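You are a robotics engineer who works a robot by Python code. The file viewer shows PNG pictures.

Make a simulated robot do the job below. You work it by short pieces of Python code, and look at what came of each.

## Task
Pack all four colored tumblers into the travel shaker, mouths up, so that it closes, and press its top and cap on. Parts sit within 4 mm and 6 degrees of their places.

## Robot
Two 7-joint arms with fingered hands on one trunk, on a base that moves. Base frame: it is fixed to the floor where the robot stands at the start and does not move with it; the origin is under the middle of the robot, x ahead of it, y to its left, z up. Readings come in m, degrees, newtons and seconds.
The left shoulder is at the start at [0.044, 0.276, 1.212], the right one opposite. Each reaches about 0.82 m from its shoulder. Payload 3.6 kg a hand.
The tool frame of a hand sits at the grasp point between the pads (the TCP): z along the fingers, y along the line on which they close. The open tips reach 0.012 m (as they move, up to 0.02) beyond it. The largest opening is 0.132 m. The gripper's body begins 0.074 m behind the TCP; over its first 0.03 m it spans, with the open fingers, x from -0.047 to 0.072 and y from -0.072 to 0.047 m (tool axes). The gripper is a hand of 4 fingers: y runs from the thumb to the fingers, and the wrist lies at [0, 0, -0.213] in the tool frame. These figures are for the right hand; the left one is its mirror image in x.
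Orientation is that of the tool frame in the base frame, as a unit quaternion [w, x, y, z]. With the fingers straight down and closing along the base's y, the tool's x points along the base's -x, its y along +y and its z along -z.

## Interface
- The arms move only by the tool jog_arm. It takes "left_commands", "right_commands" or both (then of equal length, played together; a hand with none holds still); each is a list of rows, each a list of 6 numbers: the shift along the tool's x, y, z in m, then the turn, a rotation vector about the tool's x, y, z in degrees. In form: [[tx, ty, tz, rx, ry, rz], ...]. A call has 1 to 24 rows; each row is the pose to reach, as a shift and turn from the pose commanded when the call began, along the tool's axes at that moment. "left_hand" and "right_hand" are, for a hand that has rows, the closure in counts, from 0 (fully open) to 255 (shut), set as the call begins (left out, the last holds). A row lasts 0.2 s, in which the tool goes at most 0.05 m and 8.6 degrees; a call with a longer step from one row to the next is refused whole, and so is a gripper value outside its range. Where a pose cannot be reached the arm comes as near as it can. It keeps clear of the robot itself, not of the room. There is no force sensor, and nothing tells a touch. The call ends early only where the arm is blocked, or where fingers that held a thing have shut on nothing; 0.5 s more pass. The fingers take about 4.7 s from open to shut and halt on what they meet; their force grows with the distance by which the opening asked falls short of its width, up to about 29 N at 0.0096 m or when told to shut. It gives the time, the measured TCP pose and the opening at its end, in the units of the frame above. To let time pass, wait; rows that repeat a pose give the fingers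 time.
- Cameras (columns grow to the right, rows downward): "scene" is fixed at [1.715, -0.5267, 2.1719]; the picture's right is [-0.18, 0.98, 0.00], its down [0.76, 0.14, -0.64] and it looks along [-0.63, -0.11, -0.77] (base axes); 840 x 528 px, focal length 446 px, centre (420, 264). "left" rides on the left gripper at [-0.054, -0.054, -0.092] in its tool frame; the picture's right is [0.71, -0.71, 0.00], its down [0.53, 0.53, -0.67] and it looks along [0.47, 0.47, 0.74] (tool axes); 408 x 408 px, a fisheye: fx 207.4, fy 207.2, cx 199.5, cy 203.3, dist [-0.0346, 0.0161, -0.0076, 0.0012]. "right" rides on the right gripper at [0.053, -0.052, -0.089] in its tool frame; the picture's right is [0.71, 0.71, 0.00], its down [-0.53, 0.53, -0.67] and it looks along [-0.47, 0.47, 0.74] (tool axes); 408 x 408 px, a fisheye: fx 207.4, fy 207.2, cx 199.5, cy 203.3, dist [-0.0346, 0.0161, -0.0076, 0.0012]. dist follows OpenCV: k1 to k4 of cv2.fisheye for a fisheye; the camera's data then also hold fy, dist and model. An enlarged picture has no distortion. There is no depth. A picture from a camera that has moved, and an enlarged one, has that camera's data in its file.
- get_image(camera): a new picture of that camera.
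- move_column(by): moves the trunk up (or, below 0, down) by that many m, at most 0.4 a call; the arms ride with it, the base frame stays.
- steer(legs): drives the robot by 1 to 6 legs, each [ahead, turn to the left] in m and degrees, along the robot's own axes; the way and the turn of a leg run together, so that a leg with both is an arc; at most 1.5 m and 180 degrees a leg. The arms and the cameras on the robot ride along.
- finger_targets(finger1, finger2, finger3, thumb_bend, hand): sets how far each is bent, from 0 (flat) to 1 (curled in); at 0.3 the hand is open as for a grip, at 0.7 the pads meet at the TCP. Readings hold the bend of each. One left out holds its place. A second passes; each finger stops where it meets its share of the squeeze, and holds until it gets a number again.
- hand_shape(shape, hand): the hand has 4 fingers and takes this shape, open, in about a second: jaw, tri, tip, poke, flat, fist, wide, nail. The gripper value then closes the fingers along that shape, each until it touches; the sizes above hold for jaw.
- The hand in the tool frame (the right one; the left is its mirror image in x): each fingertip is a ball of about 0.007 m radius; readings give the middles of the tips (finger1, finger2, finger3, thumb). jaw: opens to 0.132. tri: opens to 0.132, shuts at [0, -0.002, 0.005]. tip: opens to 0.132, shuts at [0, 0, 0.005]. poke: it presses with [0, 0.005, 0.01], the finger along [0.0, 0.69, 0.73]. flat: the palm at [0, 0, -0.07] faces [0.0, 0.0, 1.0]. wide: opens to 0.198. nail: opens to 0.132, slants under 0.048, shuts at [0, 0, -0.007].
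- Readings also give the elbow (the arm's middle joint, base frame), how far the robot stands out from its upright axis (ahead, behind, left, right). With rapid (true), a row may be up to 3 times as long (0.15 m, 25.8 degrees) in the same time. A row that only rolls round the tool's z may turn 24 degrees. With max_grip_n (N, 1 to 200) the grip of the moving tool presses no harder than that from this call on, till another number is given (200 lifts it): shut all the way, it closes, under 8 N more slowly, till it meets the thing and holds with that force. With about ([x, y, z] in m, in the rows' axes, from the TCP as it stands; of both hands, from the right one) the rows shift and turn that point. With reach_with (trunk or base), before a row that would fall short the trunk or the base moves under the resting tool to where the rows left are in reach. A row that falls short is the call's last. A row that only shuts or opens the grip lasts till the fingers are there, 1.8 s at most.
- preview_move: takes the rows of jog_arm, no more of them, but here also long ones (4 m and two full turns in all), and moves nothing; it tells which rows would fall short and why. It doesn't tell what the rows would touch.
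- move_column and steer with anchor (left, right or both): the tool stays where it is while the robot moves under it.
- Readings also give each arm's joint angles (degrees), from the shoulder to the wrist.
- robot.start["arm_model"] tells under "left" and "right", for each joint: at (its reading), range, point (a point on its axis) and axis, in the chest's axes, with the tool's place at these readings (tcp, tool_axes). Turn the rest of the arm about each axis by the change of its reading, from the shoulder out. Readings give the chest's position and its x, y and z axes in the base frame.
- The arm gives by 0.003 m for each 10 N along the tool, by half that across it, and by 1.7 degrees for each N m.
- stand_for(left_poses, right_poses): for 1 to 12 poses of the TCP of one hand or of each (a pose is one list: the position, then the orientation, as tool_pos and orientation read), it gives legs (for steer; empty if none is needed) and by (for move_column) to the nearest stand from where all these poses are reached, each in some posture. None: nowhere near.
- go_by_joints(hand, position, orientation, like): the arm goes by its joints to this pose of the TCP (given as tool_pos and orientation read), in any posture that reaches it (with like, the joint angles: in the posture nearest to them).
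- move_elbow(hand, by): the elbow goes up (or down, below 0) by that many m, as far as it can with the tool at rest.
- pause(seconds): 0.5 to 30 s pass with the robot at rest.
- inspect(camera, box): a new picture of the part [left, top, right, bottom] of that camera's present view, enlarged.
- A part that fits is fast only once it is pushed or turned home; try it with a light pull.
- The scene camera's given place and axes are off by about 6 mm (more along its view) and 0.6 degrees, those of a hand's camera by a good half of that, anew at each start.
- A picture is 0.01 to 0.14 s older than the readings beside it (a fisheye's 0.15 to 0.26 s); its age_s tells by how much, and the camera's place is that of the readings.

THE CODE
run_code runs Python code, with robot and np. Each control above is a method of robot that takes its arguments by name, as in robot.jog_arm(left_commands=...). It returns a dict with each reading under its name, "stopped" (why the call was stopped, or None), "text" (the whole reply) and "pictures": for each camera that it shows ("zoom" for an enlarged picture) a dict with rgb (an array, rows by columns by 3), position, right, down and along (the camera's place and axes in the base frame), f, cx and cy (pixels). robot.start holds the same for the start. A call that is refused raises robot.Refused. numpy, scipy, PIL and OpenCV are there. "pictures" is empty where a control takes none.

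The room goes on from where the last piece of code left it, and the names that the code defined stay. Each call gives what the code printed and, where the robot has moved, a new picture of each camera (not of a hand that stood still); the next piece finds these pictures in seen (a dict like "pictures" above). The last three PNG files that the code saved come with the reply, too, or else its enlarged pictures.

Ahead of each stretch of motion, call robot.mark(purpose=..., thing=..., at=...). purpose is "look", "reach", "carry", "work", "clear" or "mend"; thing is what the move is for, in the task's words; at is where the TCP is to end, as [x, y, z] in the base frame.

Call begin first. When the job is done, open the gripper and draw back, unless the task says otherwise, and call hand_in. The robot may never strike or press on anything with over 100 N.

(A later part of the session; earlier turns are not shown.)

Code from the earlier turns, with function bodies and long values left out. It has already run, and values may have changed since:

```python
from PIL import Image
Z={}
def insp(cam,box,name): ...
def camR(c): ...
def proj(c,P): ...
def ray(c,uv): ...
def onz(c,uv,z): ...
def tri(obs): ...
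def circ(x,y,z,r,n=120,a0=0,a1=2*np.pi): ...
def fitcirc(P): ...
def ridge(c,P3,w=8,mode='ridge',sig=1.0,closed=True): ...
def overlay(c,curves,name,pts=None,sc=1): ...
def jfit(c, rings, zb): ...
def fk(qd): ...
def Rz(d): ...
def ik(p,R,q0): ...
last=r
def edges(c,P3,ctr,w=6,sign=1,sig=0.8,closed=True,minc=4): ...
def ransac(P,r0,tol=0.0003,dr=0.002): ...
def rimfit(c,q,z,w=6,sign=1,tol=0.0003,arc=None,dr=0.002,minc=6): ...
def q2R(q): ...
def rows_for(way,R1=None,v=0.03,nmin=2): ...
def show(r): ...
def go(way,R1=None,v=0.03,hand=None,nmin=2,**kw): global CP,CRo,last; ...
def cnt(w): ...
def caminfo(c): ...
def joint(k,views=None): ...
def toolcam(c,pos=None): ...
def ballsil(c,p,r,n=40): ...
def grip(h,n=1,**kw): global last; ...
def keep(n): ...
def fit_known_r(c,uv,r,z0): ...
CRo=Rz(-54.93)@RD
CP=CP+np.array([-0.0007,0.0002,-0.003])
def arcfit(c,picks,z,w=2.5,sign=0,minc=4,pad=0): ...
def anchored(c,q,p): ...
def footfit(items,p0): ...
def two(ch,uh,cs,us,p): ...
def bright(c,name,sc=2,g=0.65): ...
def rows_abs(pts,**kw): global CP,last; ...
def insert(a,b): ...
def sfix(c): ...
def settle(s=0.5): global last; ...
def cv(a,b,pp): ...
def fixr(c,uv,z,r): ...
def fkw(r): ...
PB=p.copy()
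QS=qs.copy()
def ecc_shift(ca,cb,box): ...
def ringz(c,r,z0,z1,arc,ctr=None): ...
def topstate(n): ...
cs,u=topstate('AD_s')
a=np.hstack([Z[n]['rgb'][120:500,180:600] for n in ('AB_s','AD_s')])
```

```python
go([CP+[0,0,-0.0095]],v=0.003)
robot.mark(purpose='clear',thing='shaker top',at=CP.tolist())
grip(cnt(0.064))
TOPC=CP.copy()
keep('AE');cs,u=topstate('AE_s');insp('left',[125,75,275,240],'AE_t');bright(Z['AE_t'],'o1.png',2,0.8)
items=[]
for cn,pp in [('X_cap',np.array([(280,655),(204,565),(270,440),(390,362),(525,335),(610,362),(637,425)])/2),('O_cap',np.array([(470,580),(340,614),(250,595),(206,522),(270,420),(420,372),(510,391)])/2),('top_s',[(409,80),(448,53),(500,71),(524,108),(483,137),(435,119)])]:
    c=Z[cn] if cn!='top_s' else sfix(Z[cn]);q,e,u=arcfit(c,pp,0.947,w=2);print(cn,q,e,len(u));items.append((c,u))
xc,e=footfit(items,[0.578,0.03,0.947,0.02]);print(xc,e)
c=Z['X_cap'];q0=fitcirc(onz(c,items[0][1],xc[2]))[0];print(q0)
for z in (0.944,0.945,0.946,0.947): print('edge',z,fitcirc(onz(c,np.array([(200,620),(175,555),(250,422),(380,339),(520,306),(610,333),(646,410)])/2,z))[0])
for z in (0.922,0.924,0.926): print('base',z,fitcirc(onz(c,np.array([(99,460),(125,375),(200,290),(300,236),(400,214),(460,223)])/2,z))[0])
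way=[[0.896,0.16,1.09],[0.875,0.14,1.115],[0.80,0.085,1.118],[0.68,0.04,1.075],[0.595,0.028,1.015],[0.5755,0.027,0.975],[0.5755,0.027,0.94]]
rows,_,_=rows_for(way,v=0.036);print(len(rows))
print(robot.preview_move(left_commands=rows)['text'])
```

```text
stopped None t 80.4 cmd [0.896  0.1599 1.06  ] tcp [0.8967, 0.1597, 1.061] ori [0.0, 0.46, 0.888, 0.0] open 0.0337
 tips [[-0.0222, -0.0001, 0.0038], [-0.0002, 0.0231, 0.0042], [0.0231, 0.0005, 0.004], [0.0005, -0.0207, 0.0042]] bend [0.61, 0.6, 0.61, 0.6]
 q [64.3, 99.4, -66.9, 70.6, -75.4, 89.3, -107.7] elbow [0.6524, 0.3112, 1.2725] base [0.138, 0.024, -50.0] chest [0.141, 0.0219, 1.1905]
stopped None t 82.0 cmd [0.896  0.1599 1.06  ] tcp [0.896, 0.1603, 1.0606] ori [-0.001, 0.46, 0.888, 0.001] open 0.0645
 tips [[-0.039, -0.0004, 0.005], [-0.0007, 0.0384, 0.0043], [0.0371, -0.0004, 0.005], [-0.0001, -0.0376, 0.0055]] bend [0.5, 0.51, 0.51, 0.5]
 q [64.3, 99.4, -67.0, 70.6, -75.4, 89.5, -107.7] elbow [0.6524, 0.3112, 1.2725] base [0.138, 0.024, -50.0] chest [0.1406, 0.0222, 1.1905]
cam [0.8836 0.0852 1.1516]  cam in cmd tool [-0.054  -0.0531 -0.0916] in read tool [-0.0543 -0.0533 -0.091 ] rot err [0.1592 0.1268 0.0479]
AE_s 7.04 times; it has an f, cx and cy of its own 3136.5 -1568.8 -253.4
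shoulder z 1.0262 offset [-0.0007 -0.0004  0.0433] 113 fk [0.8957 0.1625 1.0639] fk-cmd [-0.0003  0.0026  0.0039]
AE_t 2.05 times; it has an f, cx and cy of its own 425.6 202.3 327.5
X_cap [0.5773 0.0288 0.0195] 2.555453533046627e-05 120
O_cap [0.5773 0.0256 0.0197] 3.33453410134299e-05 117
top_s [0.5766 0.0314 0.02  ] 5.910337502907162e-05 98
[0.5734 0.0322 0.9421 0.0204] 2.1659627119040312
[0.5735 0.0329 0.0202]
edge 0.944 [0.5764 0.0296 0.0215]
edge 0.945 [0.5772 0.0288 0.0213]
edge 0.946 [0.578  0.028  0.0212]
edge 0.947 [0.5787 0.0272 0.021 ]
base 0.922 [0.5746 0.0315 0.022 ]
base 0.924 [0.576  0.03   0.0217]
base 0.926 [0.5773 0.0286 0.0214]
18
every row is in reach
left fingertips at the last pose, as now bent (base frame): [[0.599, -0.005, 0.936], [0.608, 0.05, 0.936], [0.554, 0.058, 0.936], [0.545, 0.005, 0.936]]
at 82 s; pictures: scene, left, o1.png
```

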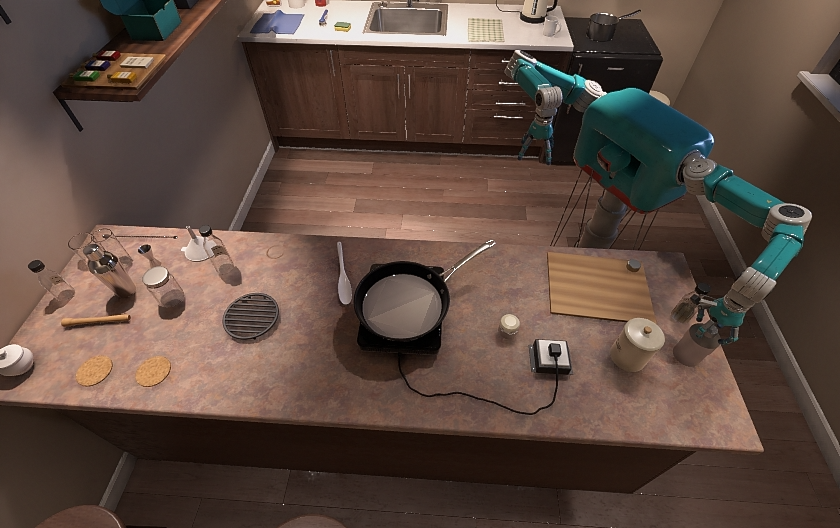

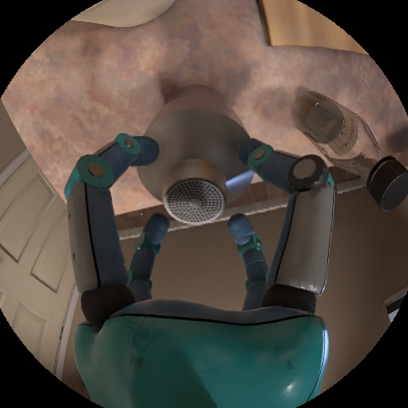

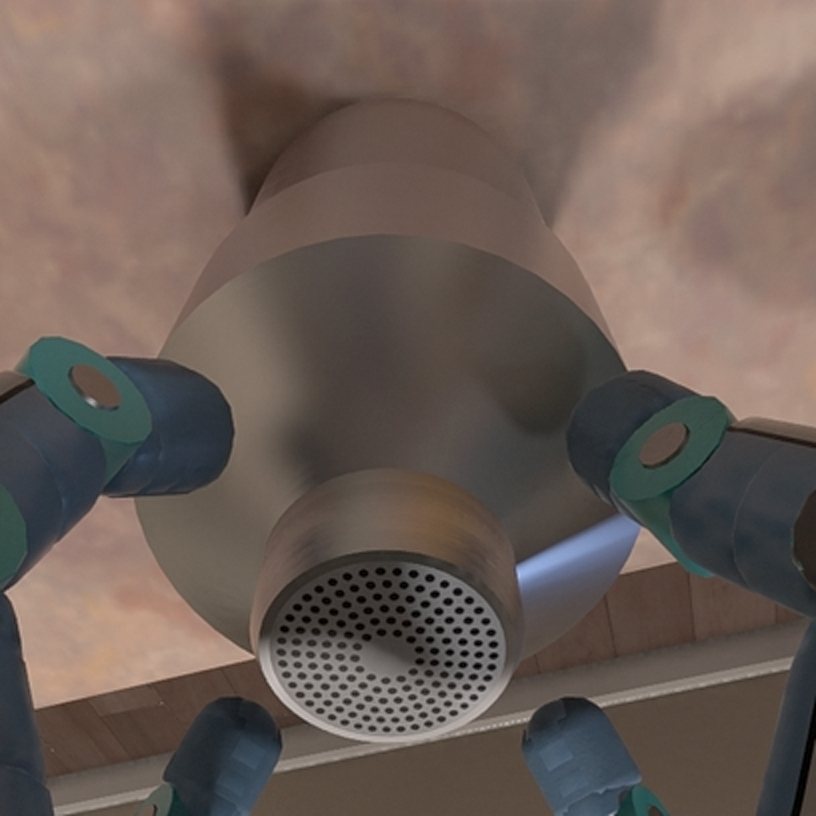

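```python
ct=toolcam(Z['AE_t'])
qn,e,un=arcfit(ct,np.array([(300,718),(259,648),(305,574),(385,551),(470,577),(512,650),(470,719),(385,743)])/2,-0.006,w=2);PN=fit_known_r(ct,un,0.0172,-0.006);print('strainer in tool',PN)
print('shoulder',fit_known_r(ct,np.array([(135,505),(165,585),(245,652),(165,350),(260,268),(385,234),(510,268),(610,350),(638,545),(600,610),(530,655)])/2,0.0429,0.03))
cs=anchored(Z['AE_s'],QS,PB);overlay(cs,[circ(PB[0],PB[1],0.909,0.0397,60),circ(PB[0],PB[1],1.0288,0.0432,60),circ(PB[0],PB[1],0.9888,0.0432,60)],'o2.png',sc=2)
robot.mark(purpose='reach',thing='shaker cap',at=[0.574,0.027,0.94])
go([[0.896,0.16,1.09],[0.88,0.137,1.115],[0.80,0.075,1.118],[0.68,0.038,1.075],[0.595,0.028,1.015],[0.574,0.027,0.972]],v=0.036)
settle();keep('AF');insp('left',[155,115,245,205],'AF_c');bright(Z['AF_c'],'o1.png',2,0.8)
insp('scene',[665,300,740,375],'AF_s');bright(Z['AF_s'],'o3.png',2,0.7)
```

```text
strainer in tool [-0.0016  0.0017 -0.007 ]
shoulder [-0.0006  0.0028  0.031 ]
stopped None t 86.3 cmd [0.574 0.027 0.972] tcp [0.5745, 0.0278, 0.9743] ori [-0.001, 0.46, 0.888, 0.001] open 0.0644
 tips [[-0.039, -0.0004, 0.005], [-0.0007, 0.0384, 0.0043], [0.0371, -0.0004, 0.005], [-0.0001, -0.0376, 0.0055]] bend [0.5, 0.51, 0.51, 0.5]
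 q [66.8, 95.3, -71.5, 143.6, -89.5, 75.4, -31.0] elbow [0.6606, 0.2948, 1.2596] base [0.138, 0.024, -50.0] chest [0.1401, 0.0219, 1.1891]
stopped None t 86.8 cmd [0.574 0.027 0.972] tcp [0.5745, 0.0278, 0.9743] ori [-0.001, 0.46, 0.888, 0.001] open 0.0644
 tips [[-0.039, -0.0004, 0.005], [-0.0007, 0.0384, 0.0043], [0.0371, -0.0004, 0.005], [-0.0001, -0.0376, 0.0055]] bend [0.5, 0.51, 0.51, 0.5]
 q [66.8, 95.3, -71.5, 143.6, -89.5, 75.4, -31.0] elbow [0.6606, 0.2948, 1.2596] base [0.138, 0.024, -50.0] chest [0.1401, 0.0219, 1.1891]
cam [ 0.5619 -0.0485  1.0656]  cam in cmd tool [-0.0548 -0.0533 -0.0936] in read tool [-0.0552 -0.0542 -0.0913] rot err [0.1487 0.0753 0.0451]
AF_c 4.15 times; it has an f, cx and cy of its own 860.5 201.6 400.6
AF_s 7.04 times; it has an f, cx and cy of its own 3136.5 -1568.8 -253.4
at 87 s; pictures: scene, left, o2.png, o1.png, o3.png
```

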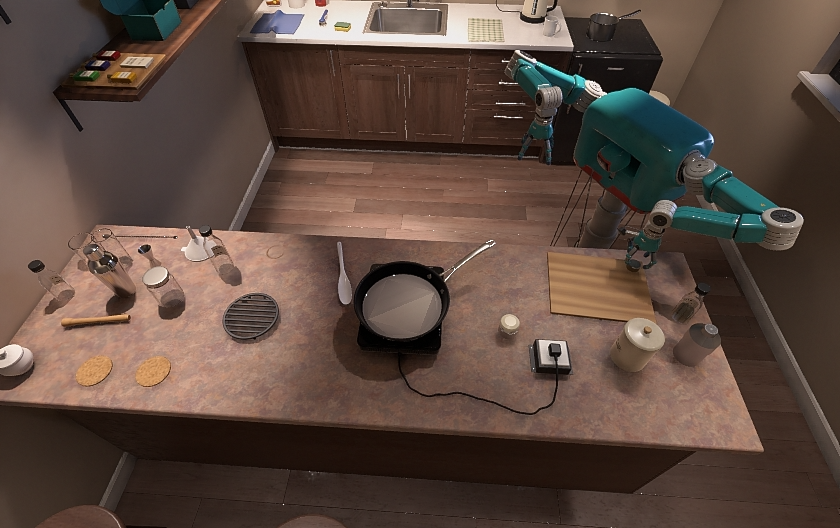

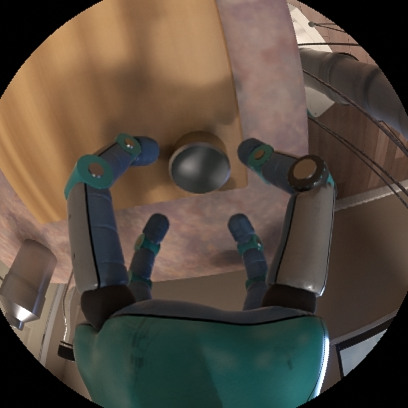

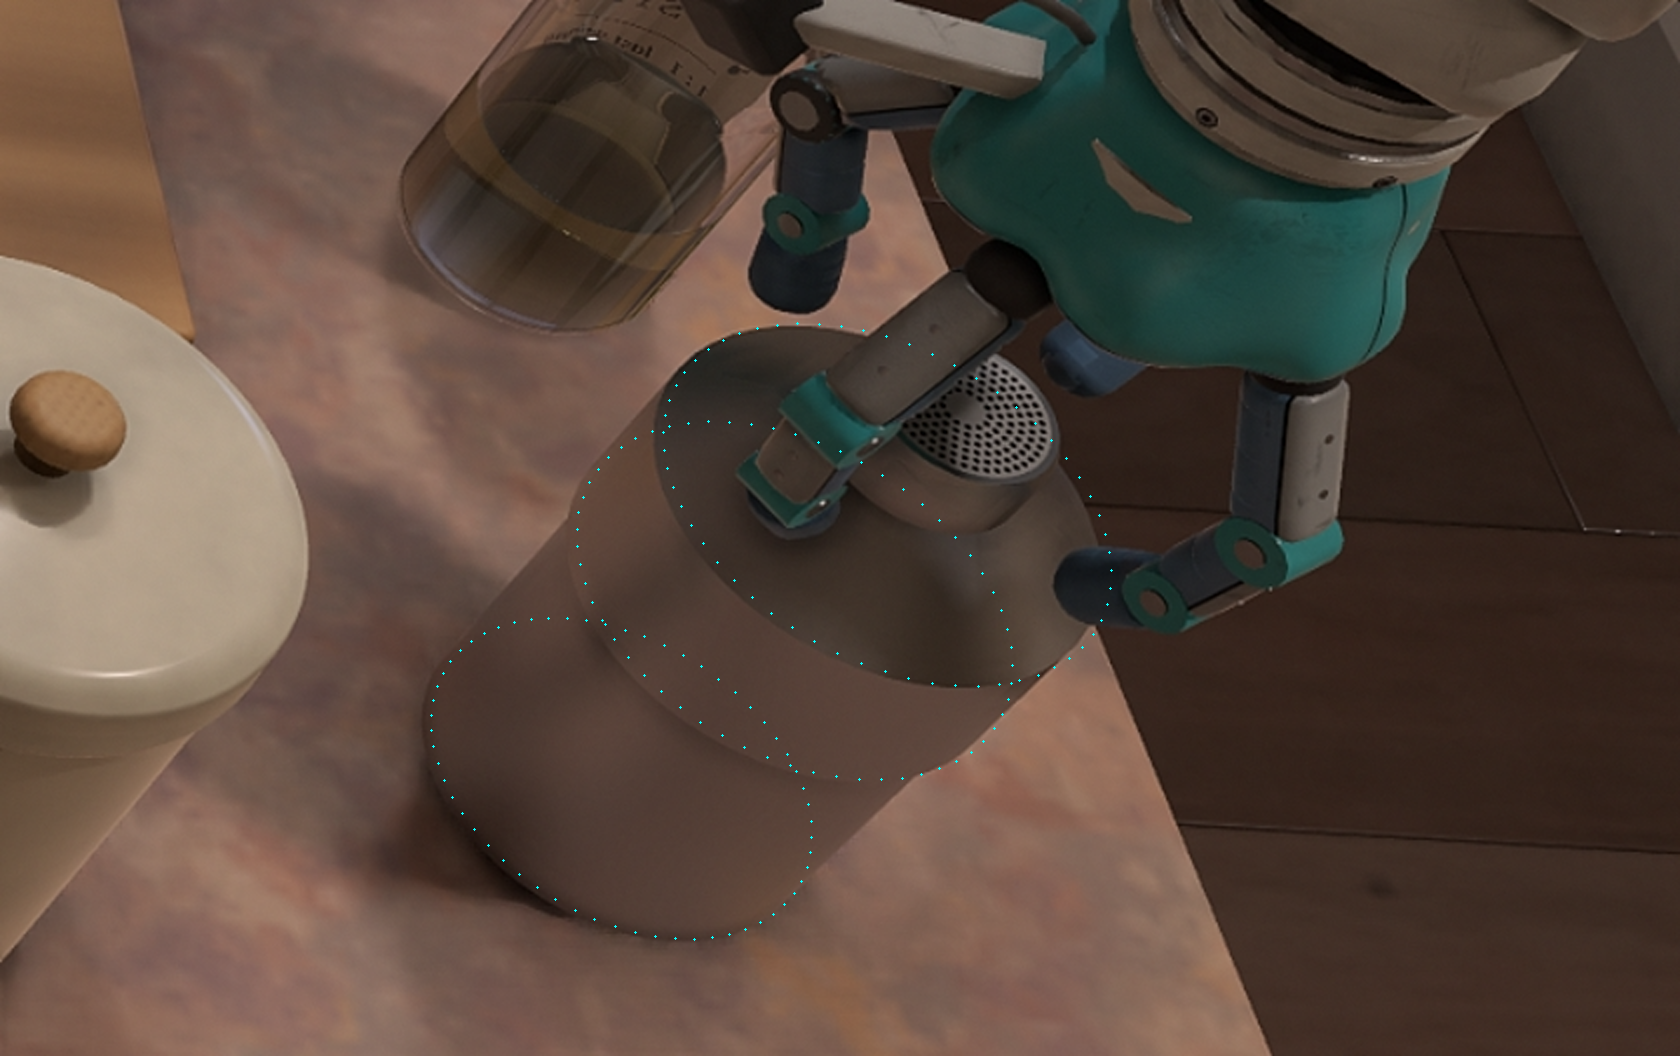

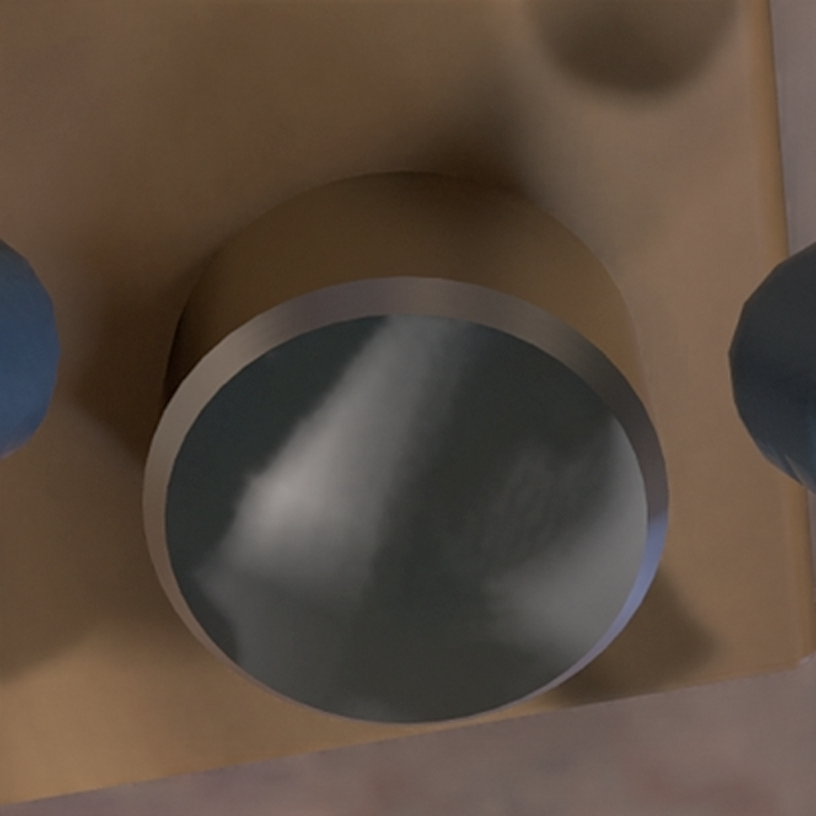

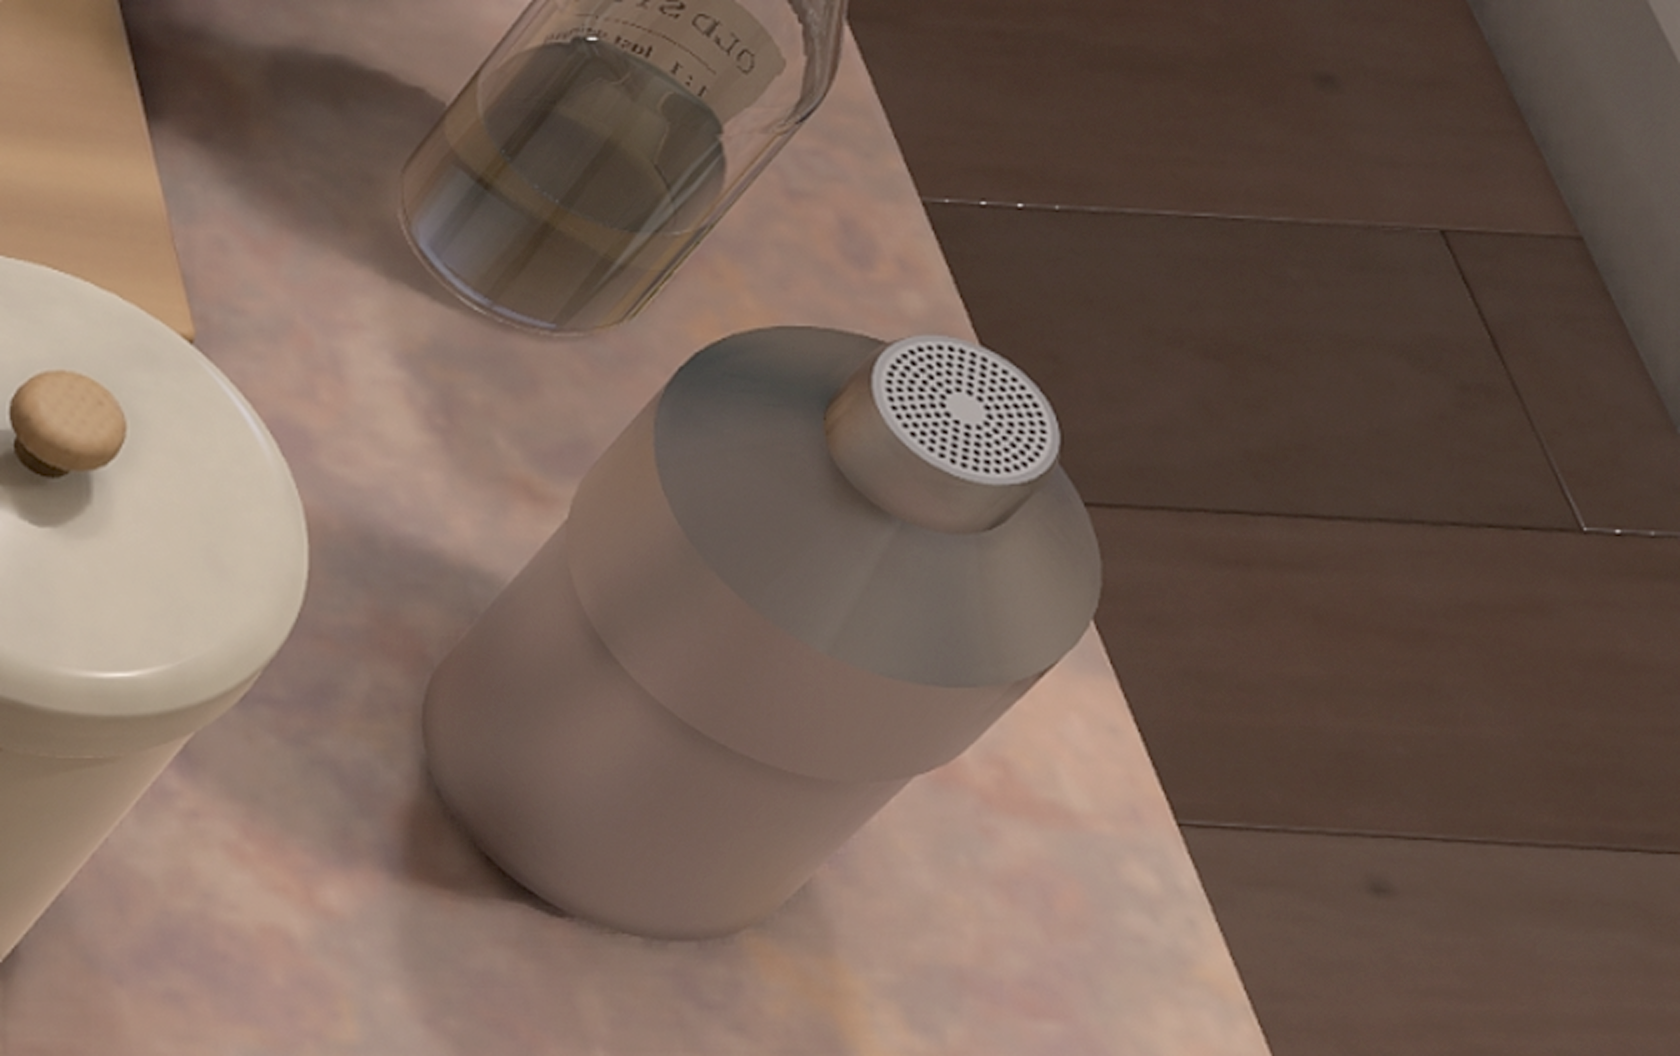

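```python
c=Z['AF_c']
q,e,u=arcfit(c,np.array([(300,702),(200,618),(165,520),(240,373),(405,314),(570,370),(647,520),(600,637),(500,708)])/2,0.943,w=2);print(q,e,len(u))
xc,e=footfit([items[0],items[2],(c,u)],[0.578,0.03,0.947,0.02]);print(xc,e)
ct=toolcam(c);pc=fit_known_r(ct,u,0.0201,0.03);print(pc)
print(jfit(ct,[u,np.array([(180,325),(215,258),(300,193),(405,171),(510,194),(590,252)])/2,np.array([(142,500),(230,334),(405,276),(580,335),(668,500),(655,570),(160,578)])/2],pc[2]))
tgt=CP+CRo@(pc-np.array([0.001,0.0022,-0.0058]));print(tgt)
if np.linalg.norm((tgt-CP)[:2])<0.004 and 0.933<tgt[2]<0.94:
    go([tgt],v=0.01,hand=cnt(0.058))
    grip(255,max_grip_n=29)
    keep('AG');insp('left',[145,125,255,240],'AG_c');bright(Z['AG_c'],'o1.png',2,0.8);insp('scene',[610,240,665,285],'AG_s');bright(Z['AG_s'],'o2.png',1,0.8)
```

```text
[0.5751 0.031  0.0202] 2.2972213948192072e-05 120
[0.5749 0.0311 0.9447 0.0202] 1.201531280753186
[0.0028 0.0026 0.0304]
(array([0.0027, 0.0026, 0.0201, 0.0533, 0.0219, 0.0325, 0.0221]), np.float64(0.0001360514869434004))
[0.5733 0.0286 0.9358]
stopped None t 88.1 cmd [0.5733 0.0286 0.9358] tcp [0.5736, 0.0281, 0.9378] ori [-0.001, 0.46, 0.888, 0.001] open 0.0587
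 tips [[-0.0358, 0.0008, 0.0044], [-0.0003, 0.0355, 0.0055], [0.036, -0.0001, 0.0059], [0.0005, -0.0358, 0.0058]] bend [0.53, 0.53, 0.53, 0.52]
 q [61.6, 92.6, -74.2, 142.7, -97.4, 72.3, -29.4] elbow [0.6653, 0.2873, 1.2421] base [0.138, 0.024, -50.0] chest [0.1402, 0.0219, 1.1891]
stopped None t 89.9 cmd [0.5733 0.0286 0.9358] tcp [0.5743, 0.0295, 0.9379] ori [-0.001, 0.46, 0.888, 0.001] open 0.0386
 tips [[-0.0255, -0.0003, 0.004], [0.0003, 0.0247, 0.0045], [0.0253, -0.0003, 0.0041], [0.0001, -0.0244, 0.0051]] bend [0.59, 0.59, 0.6, 0.59]
 q [61.5, 92.5, -74.3, 142.7, -97.5, 72.3, -29.3] elbow [0.6653, 0.2873, 1.2421] base [0.138, 0.024, -50.0] chest [0.1401, 0.0219, 1.1891]
cam [ 0.5624 -0.0462  1.0271]  cam in cmd tool [-0.055  -0.0519 -0.0913] in read tool [-0.0551 -0.0532 -0.0892] rot err [0.1285 0.0506 0.1393]
AG_c 3.31 times; it has an f, cx and cy of its own 685.8 202.0 281.5
AG_s 11.73 times; it has an f, cx and cy of its own 5227.5 -2132.0 281.6
at 90 s; pictures: scene, left, o1.png, o2.png
```

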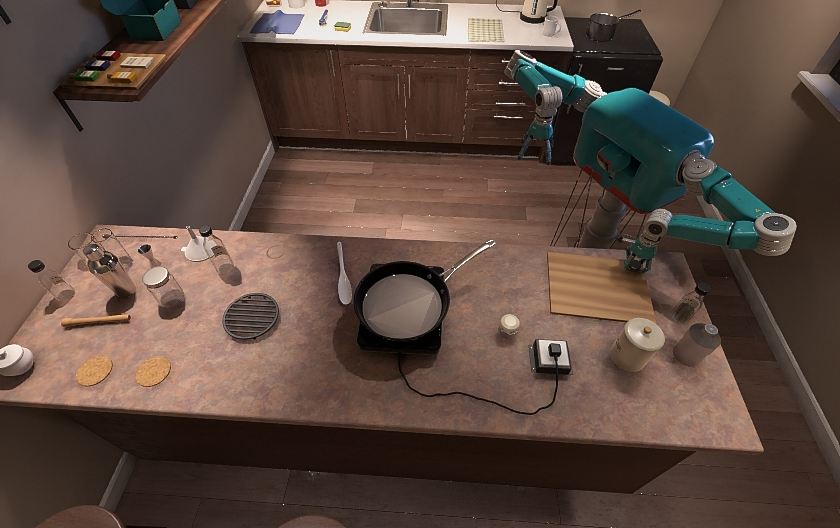

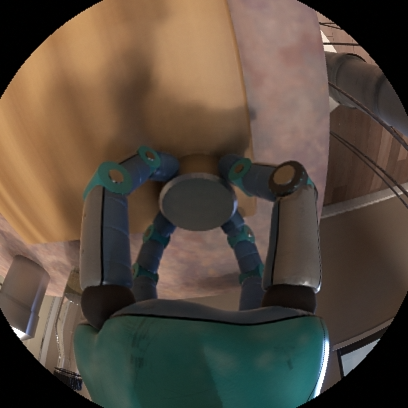

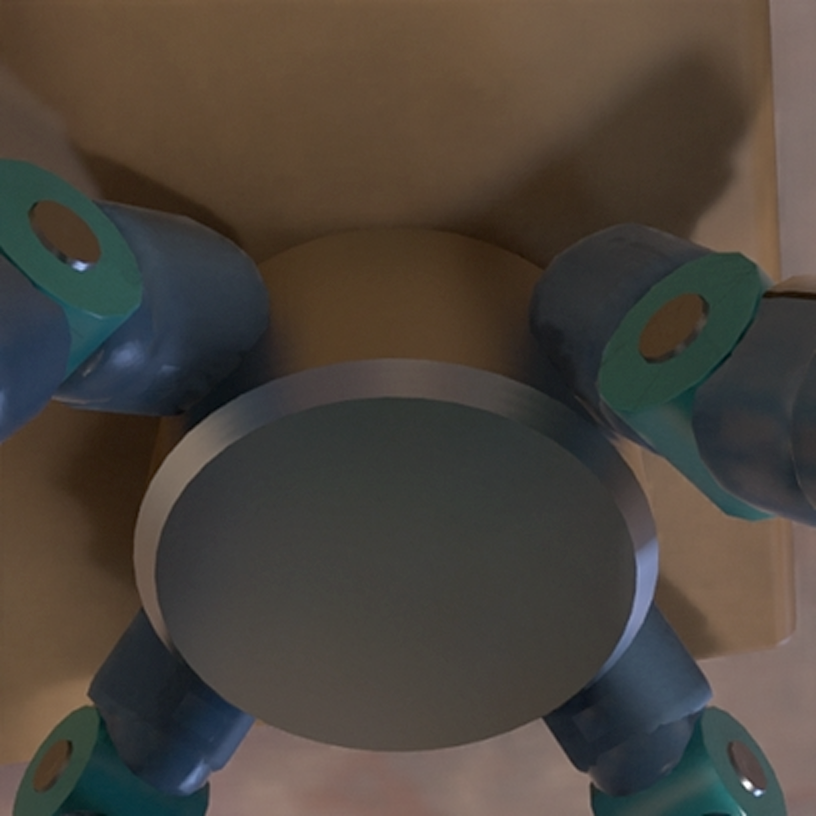

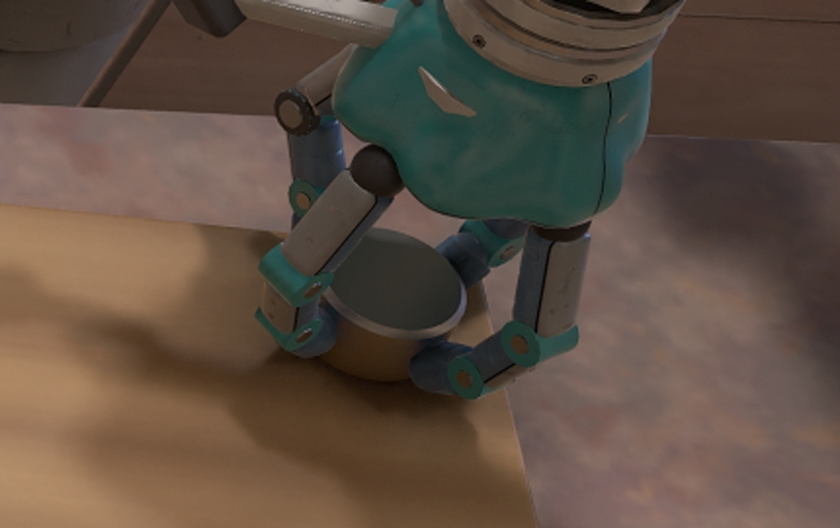

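```python
ct=toolcam(Z['AG_c'])
q,e,uc=arcfit(ct,np.array([(270,725),(185,660),(155,575),(220,453),(395,397),(570,453),(636,575),(605,662),(520,725)])/2,-0.006,w=2);pcap=fit_known_r(ct,uc,0.0201,-0.006);print(pcap,e)
print('foot',fitcirc(onz(ct,np.array([(262,265),(320,237),(395,227),(470,237),(540,268)])/2,pcap[2]+0.0229)))
tgt=TOPC+CRo@(np.array([-0.0011,0.0022,-0.007])-pcap-np.array([0,0,0.0229+0.014]));print(tgt)
robot.mark(purpose='carry',thing='shaker cap',at=(tgt-[0,0,0.03]).tolist())
way=[[0.575,0.0286,0.96],[0.60,0.03,1.01],[0.68,0.038,1.08],[0.80,0.075,1.125],[0.882,0.138,1.128],tgt+[0,0,0.015],tgt]
pv=robot.preview_move(left_commands=rows_for(way,v=0.034)[0])['text'];print(pv)
if 'every row' in pv:
    go(way,v=0.034)
    settle();keep('AH');insp('left',[145,100,255,240],'AH_c');bright(Z['AH_c'],'o1.png',2,0.8);insp('scene',[690,305,735,350],'AH_s');bright(Z['AH_s'],'o2.png',1,0.7)
```

```text
[ 0.0013  0.0025 -0.0079] 3.7515220614247474e-05
foot (array([0.0011, 0.002 , 0.0213]), np.float64(4.677916433337703e-05))
[0.8972 0.1578 1.096 ]
every row is in reach
left fingertips at the last pose, as now bent (base frame): [[0.912, 0.138, 1.093], [0.918, 0.173, 1.093], [0.884, 0.179, 1.093], [0.878, 0.144, 1.092]]
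stopped None t 94.0 cmd [0.8972 0.1578 1.096 ] tcp [0.897, 0.1608, 1.0953] ori [-0.002, 0.461, 0.887, 0.001] open 0.0386
 tips [[-0.0255, -0.0003, 0.004], [0.0003, 0.0247, 0.0045], [0.0253, -0.0003, 0.0041], [0.0001, -0.0244, 0.0051]] bend [0.59, 0.59, 0.6, 0.59]
 q [69.6, 99.1, -66.8, 68.0, -76.8, 95.1, -108.4] elbow [0.6486, 0.3081, 1.2782] base [0.138, 0.024, -50.0] chest [0.1403, 0.0218, 1.19]
stopped None t 94.5 cmd [0.8972 0.1578 1.096 ] tcp [0.8969, 0.1608, 1.0955] ori [-0.001, 0.46, 0.888, 0.0] open 0.0386
 tips [[-0.0255, -0.0003, 0.004], [0.0003, 0.0247, 0.0045], [0.0253, -0.0003, 0.0041], [0.0001, -0.0244, 0.0051]] bend [0.59, 0.59, 0.6, 0.59]
 q [69.6, 99.1, -66.8, 68.0, -76.8, 95.1, -108.4] elbow [0.6485, 0.3077, 1.2768] base [0.138, 0.024, -50.0] chest [0.1403, 0.0219, 1.19]
cam [0.8855 0.0847 1.1871]  cam in cmd tool [-0.0531 -0.0515 -0.0911] in read tool [-0.0557 -0.0531 -0.0916] rot err [ 0.1467  0.1301 -0.0195]
AH_c 2.62 times; it has an f, cx and cy of its own 543.6 202.2 307.7
AH_s 11.73 times; it has an f, cx and cy of its own 5227.5 -3012.0 -481.1
at 94 s; pictures: scene, left, o1.png, o2.png
```

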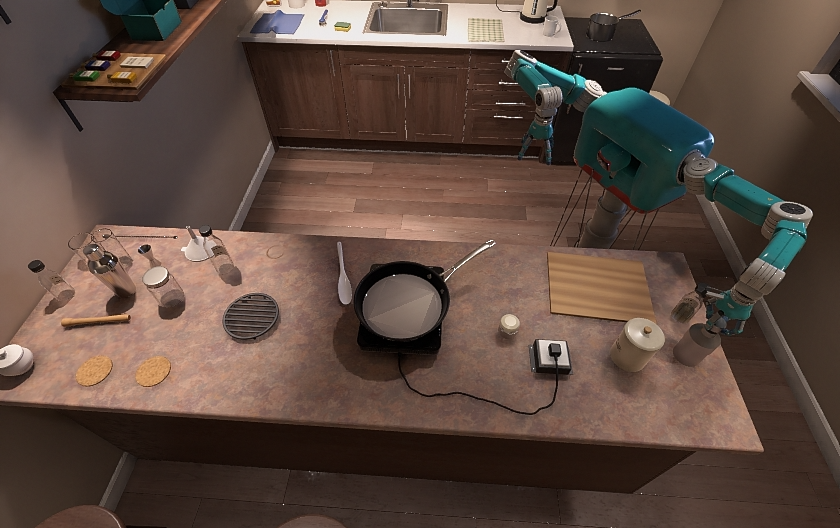

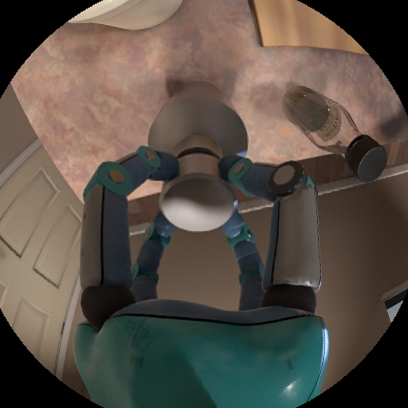

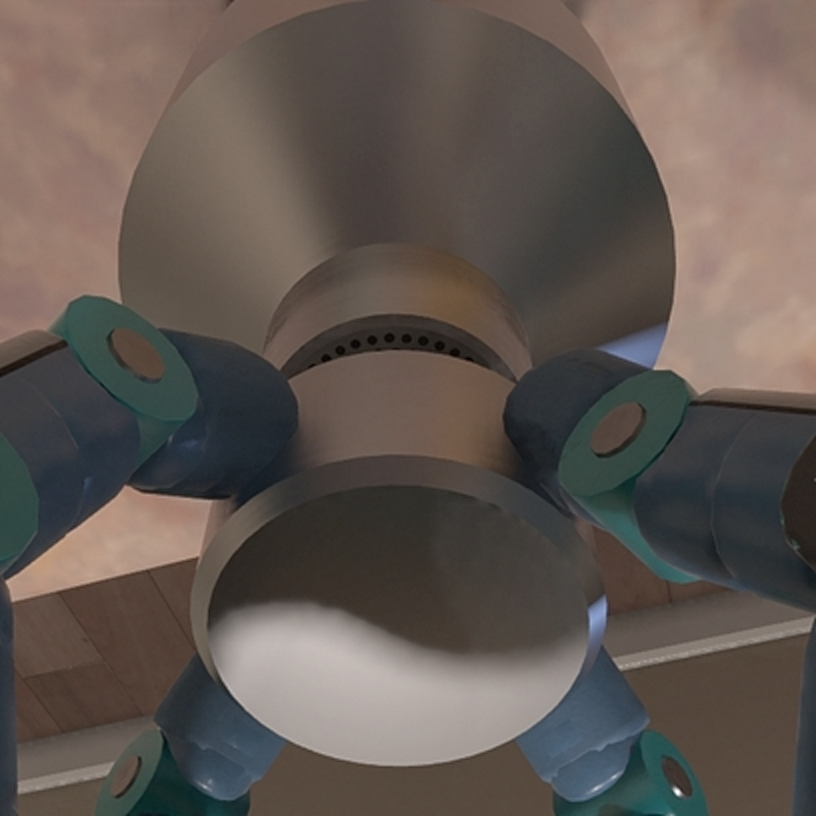

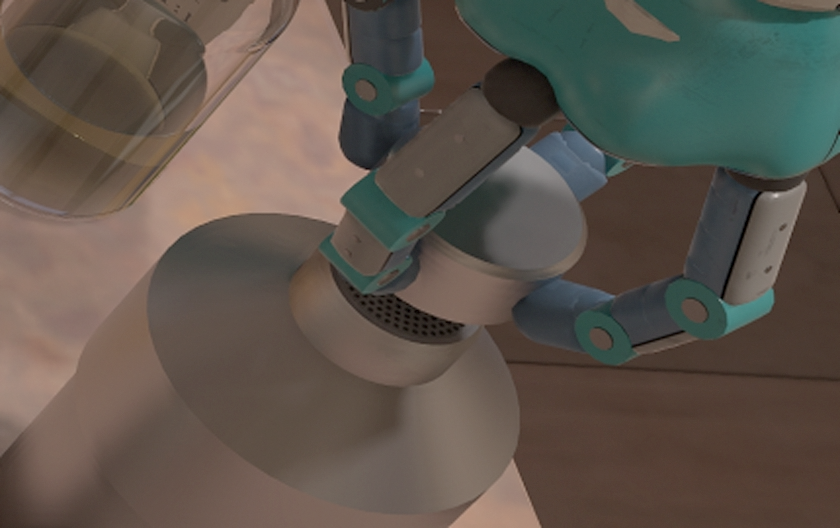

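```python
c=Z['AH_c']
qa,e,ua=arcfit(c,np.array([(120,290),(130,185),(200,72),(300,16),(500,18),(600,76),(665,190),(672,300)])/2,1.028,w=2,minc=2);ps=fit_known_r(c,ua,0.0429,1.028);print('shoulder',ps,e,len(ua))
q,e,uc=arcfit(c,np.array([(300,746),(232,692),(207,625),(260,529),(398,485),(535,529),(589,625),(565,694),(500,746)])/2,1.10,w=2);pc=fit_known_r(c,uc,0.0201,1.10);print('cap',pc,e,len(uc),pc-ps)
zs=ps[2]+0.0377
qn,e,un=arcfit(c,np.array([(285,365),(320,334),(400,313),(470,332),(510,372)])/2,zs,w=2);print('strainer',qn,fixr(c,un,zs,0.0172))
qf,e,uf=arcfit(c,np.array([(295,377),(340,357),(400,349),(460,358),(505,378)])/2,pc[2]-0.0229,w=2);print('cap foot',qf,fixr(c,uf,pc[2]-0.0229,0.0219))
PS=np.r_[ps[:2],zs]
qsn,e,usn=arcfit(Z['AF_s'],np.array([(872,382),(935,336),(1010,361),(1060,435),(1000,485),(920,459)])/2,zs,w=2);print(qsn,e)
cs=anchored(Z['AH_s'],qsn,PS)
qq,e,us=arcfit(cs,[(395,295),(420,311),(450,321),(485,325),(510,320)],pc[2]-0.0229,w=3);print('scene foot',qq,fixr(cs,us,pc[2]-0.0229,0.022)-ps[:2])
qq,e,us=arcfit(cs,[(430,245),(470,268),(520,280),(560,272),(585,240),(580,200),(550,165)],pc[2]-0.002,w=3);print('scene top',qq-np.r_[ps[:2],0])
overlay(cs,[circ(ps[0],ps[1],pc[2]-0.002,0.0221,40),circ(ps[0],ps[1],pc[2]-0.0229,0.022,40)],'o1.png',sc=2)
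```

```text
shoulder [0.8994 0.1613 1.0288] 3.142797110435719e-05 101
cap [0.8994 0.1624 1.1037] 3.914112097019168e-05 112 [-0.0001  0.0011  0.0749]
strainer [0.8995 0.1609 0.0174] [0.8995 0.1607]
cap foot [0.8994 0.1629 0.0222] [0.8994 0.1626]
[0.9066 0.175  0.0176] 4.646230370675651e-05
scene foot [0.8973 0.1631 0.0222] [-0.0019  0.0018]
scene top [-0.0015  0.0013  0.0221]
at 94 s; pictures: o1.png
```

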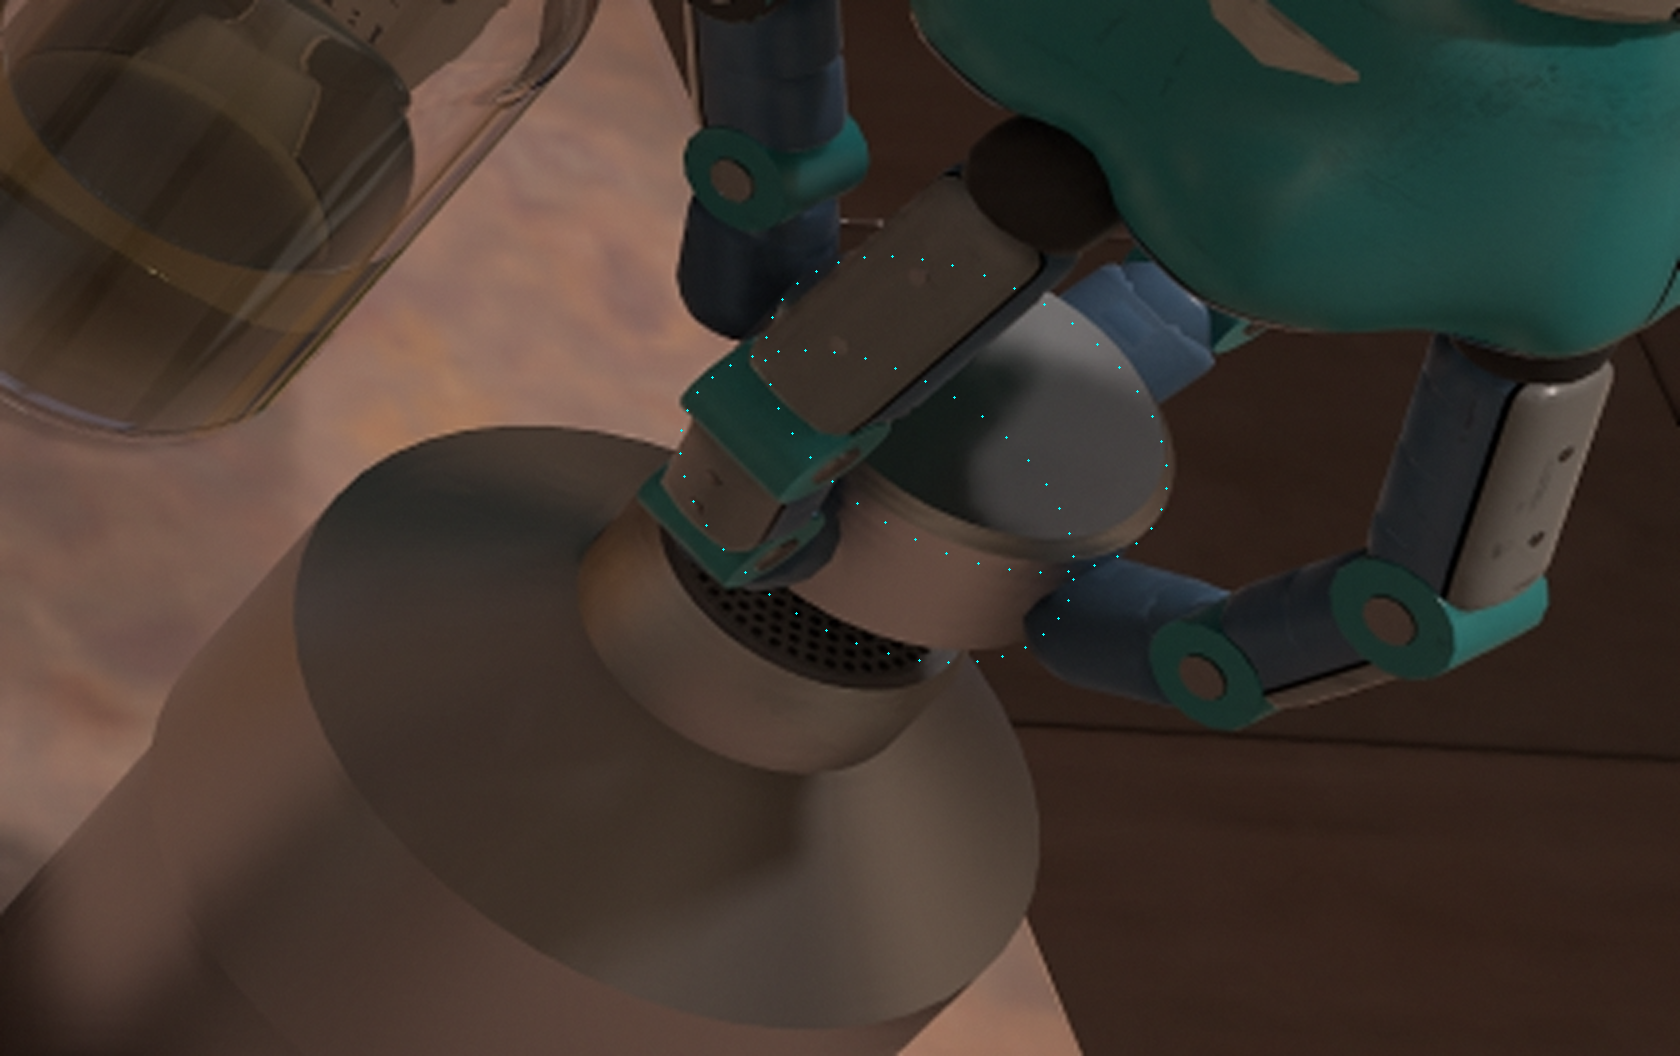

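```python
def capstate(n):
    insp('scene',[690,305,735,350],n+'_s');cs=anchored(Z[n+'_s'],qsn,PS)
    z=ringz(cs,0.0221,PS[2]-0.004,PS[2]+0.02,(-20,150),PS);print('cap edge over strainer',round(z-PS[2],4))
    insp('left',[135,95,265,245],n+'_c');c=Z[n+'_c'];ct=toolcam(c)
    q,e,u=rimfit(ct,[pcap[0],pcap[1],0.0201],pcap[2],w=8,sign=0,minc=2,arc=(-60,150));a=fit_known_r(ct,u,0.0201,pcap[2]);print('cap in tool',a,len(u),'fk-cmd',fkw(last)-CP)
    bright(c,'o1.png',2,0.8);bright(cs,'o2.png',1,0.7)
robot.mark(purpose='work',thing='shaker cap',at=[0.8975,0.1574,1.06])
go([CP+[0.0003,-0.0004,-0.006],CP+[0.0003,-0.0004,-0.034]],v=0.006)
settle();keep('AI');capstate('AI')
```

```text
stopped None t 96.6 cmd [0.8975 0.1574 1.062 ] tcp [0.8986, 0.1591, 1.0644] ori [-0.001, 0.46, 0.888, 0.0] open 0.0392
 tips [[-0.0255, -0.0003, 0.004], [0.0003, 0.0247, 0.0045], [0.0253, -0.0003, 0.0041], [0.0001, -0.0244, 0.0051]] bend [0.6, 0.59, 0.6, 0.59]
 q [65.6, 98.8, -67.9, 69.5, -75.6, 89.9, -108.0] elbow [0.6512, 0.308, 1.2711] base [0.138, 0.024, -50.0] chest [0.1394, 0.0204, 1.1904]
stopped None t 97.1 cmd [0.8975 0.1574 1.062 ] tcp [0.8986, 0.1591, 1.0644] ori [-0.001, 0.46, 0.888, 0.0] open 0.0392
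 tips [[-0.0255, -0.0003, 0.004], [0.0003, 0.0247, 0.0045], [0.0253, -0.0003, 0.0041], [0.0001, -0.0244, 0.0051]] bend [0.6, 0.59, 0.6, 0.59]
 q [65.6, 98.8, -67.9, 69.5, -75.6, 89.9, -108.0] elbow [0.6512, 0.308, 1.2711] base [0.138, 0.024, -50.0] chest [0.1394, 0.0204, 1.1904]
cam [0.8854 0.0836 1.1557]  cam in cmd tool [-0.0534 -0.0523 -0.0937] in read tool [-0.0542 -0.0542 -0.0913] rot err [ 0.0969 -0.0521  0.0937]
AI_s 11.73 times; it has an f, cx and cy of its own 5227.5 -3012.0 -481.1
cap edge over strainer 0.004
AI_c 2.40 times; it has an f, cx and cy of its own 497.3 202.2 302.1
cap in tool [ 0.0017  0.0025 -0.0082] 116 fk-cmd [-0.      0.0017  0.0043]
at 97 s; pictures: scene, left, o1.png, o2.png
```

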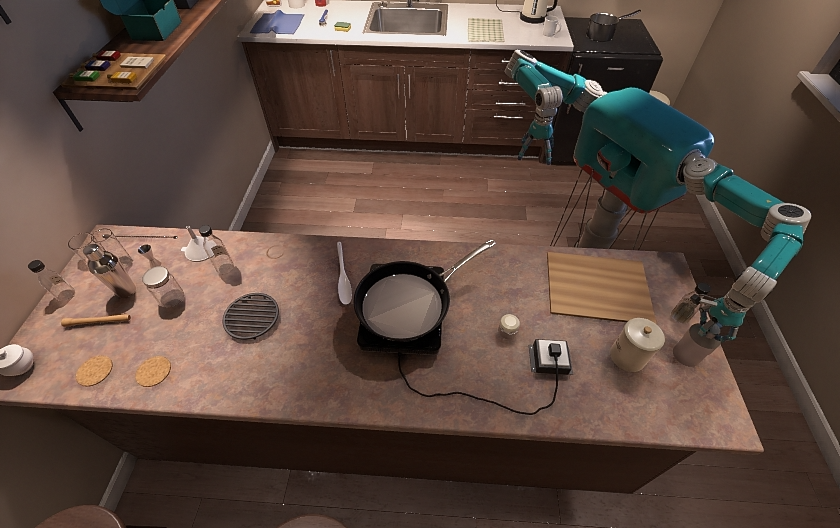

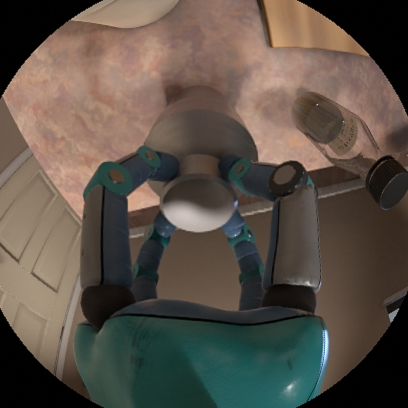

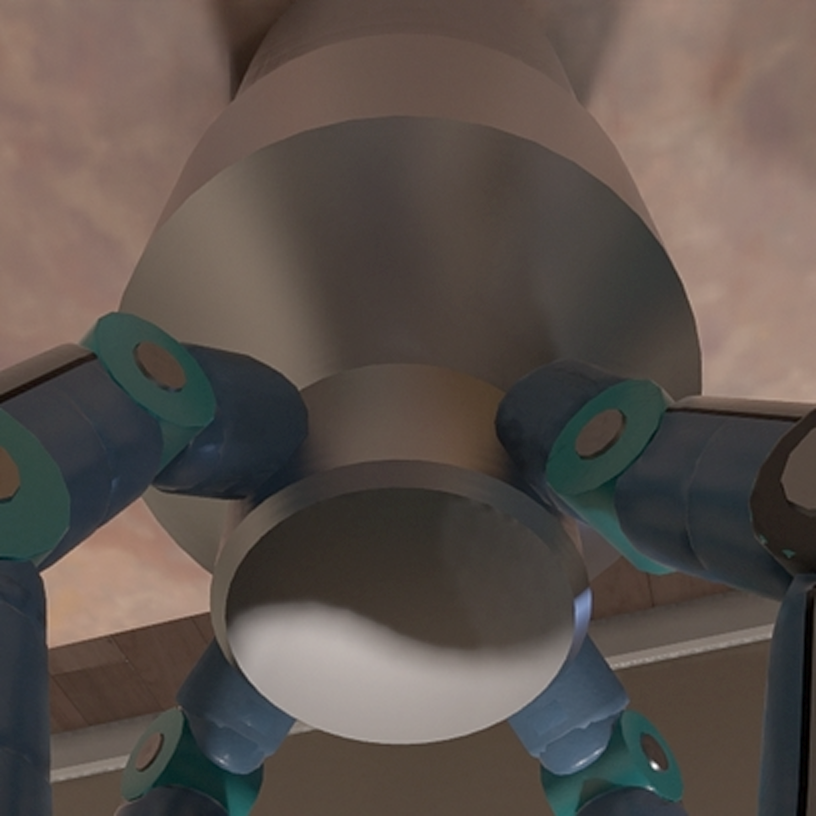

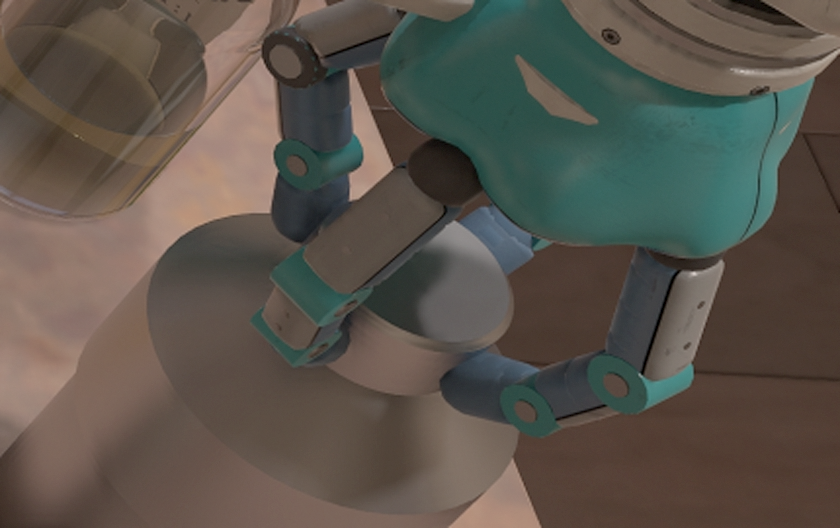

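```python
go([CP+[0,0,-0.008]],v=0.003)
settle();keep('AJ');capstate('AJ');insp('scene',[665,300,740,375],'AJ_w');bright(Z['AJ_w'],'o3.png',1,0.7)
```

```text
stopped None t 98.4 cmd [0.8975 0.1574 1.054 ] tcp [0.8976, 0.1596, 1.0615] ori [0.002, 0.459, 0.888, 0.0] open 0.0399
 tips [[-0.0255, -0.0003, 0.004], [0.0003, 0.0247, 0.0045], [0.0253, -0.0003, 0.0041], [0.0, -0.0236, 0.0041]] bend [0.6, 0.59, 0.6, 0.58]
 q [65.1, 98.9, -67.8, 69.7, -75.5, 89.2, -107.9] elbow [0.649, 0.3122, 1.2705] base [0.138, 0.024, -50.0] chest [0.1393, 0.0203, 1.1896]
stopped None t 98.9 cmd [0.8975 0.1574 1.054 ] tcp [0.8976, 0.1595, 1.0615] ori [0.002, 0.459, 0.888, 0.0] open 0.04
 tips [[-0.0255, -0.0003, 0.004], [0.0003, 0.0247, 0.0045], [0.0253, -0.0003, 0.0041], [0.0, -0.0236, 0.0041]] bend [0.6, 0.59, 0.6, 0.58]
 q [65.1, 98.9, -67.8, 69.7, -75.5, 89.2, -107.8] elbow [0.649, 0.3122, 1.2705] base [0.138, 0.024, -50.0] chest [0.1393, 0.0203, 1.1896]
cam [0.8855 0.0851 1.1541]  cam in cmd tool [-0.0523 -0.0513 -0.1001] in read tool [-0.0539 -0.0527 -0.0926] rot err [ 0.0259 -0.4583  0.1903]
AJ_s 11.73 times; it has an f, cx and cy of its own 5227.5 -3012.0 -481.1
cap edge over strainer 0.0032
AJ_c 2.40 times; it has an f, cx and cy of its own 497.3 202.2 302.1
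cap in tool [ 0.0017  0.0025 -0.009 ] 116 fk-cmd [0.0008 0.0016 0.01  ]
AJ_w 7.04 times; it has an f, cx and cy of its own 3136.5 -1568.8 -253.4
at 99 s; pictures: scene, o1.png, o2.png, o3.png
```

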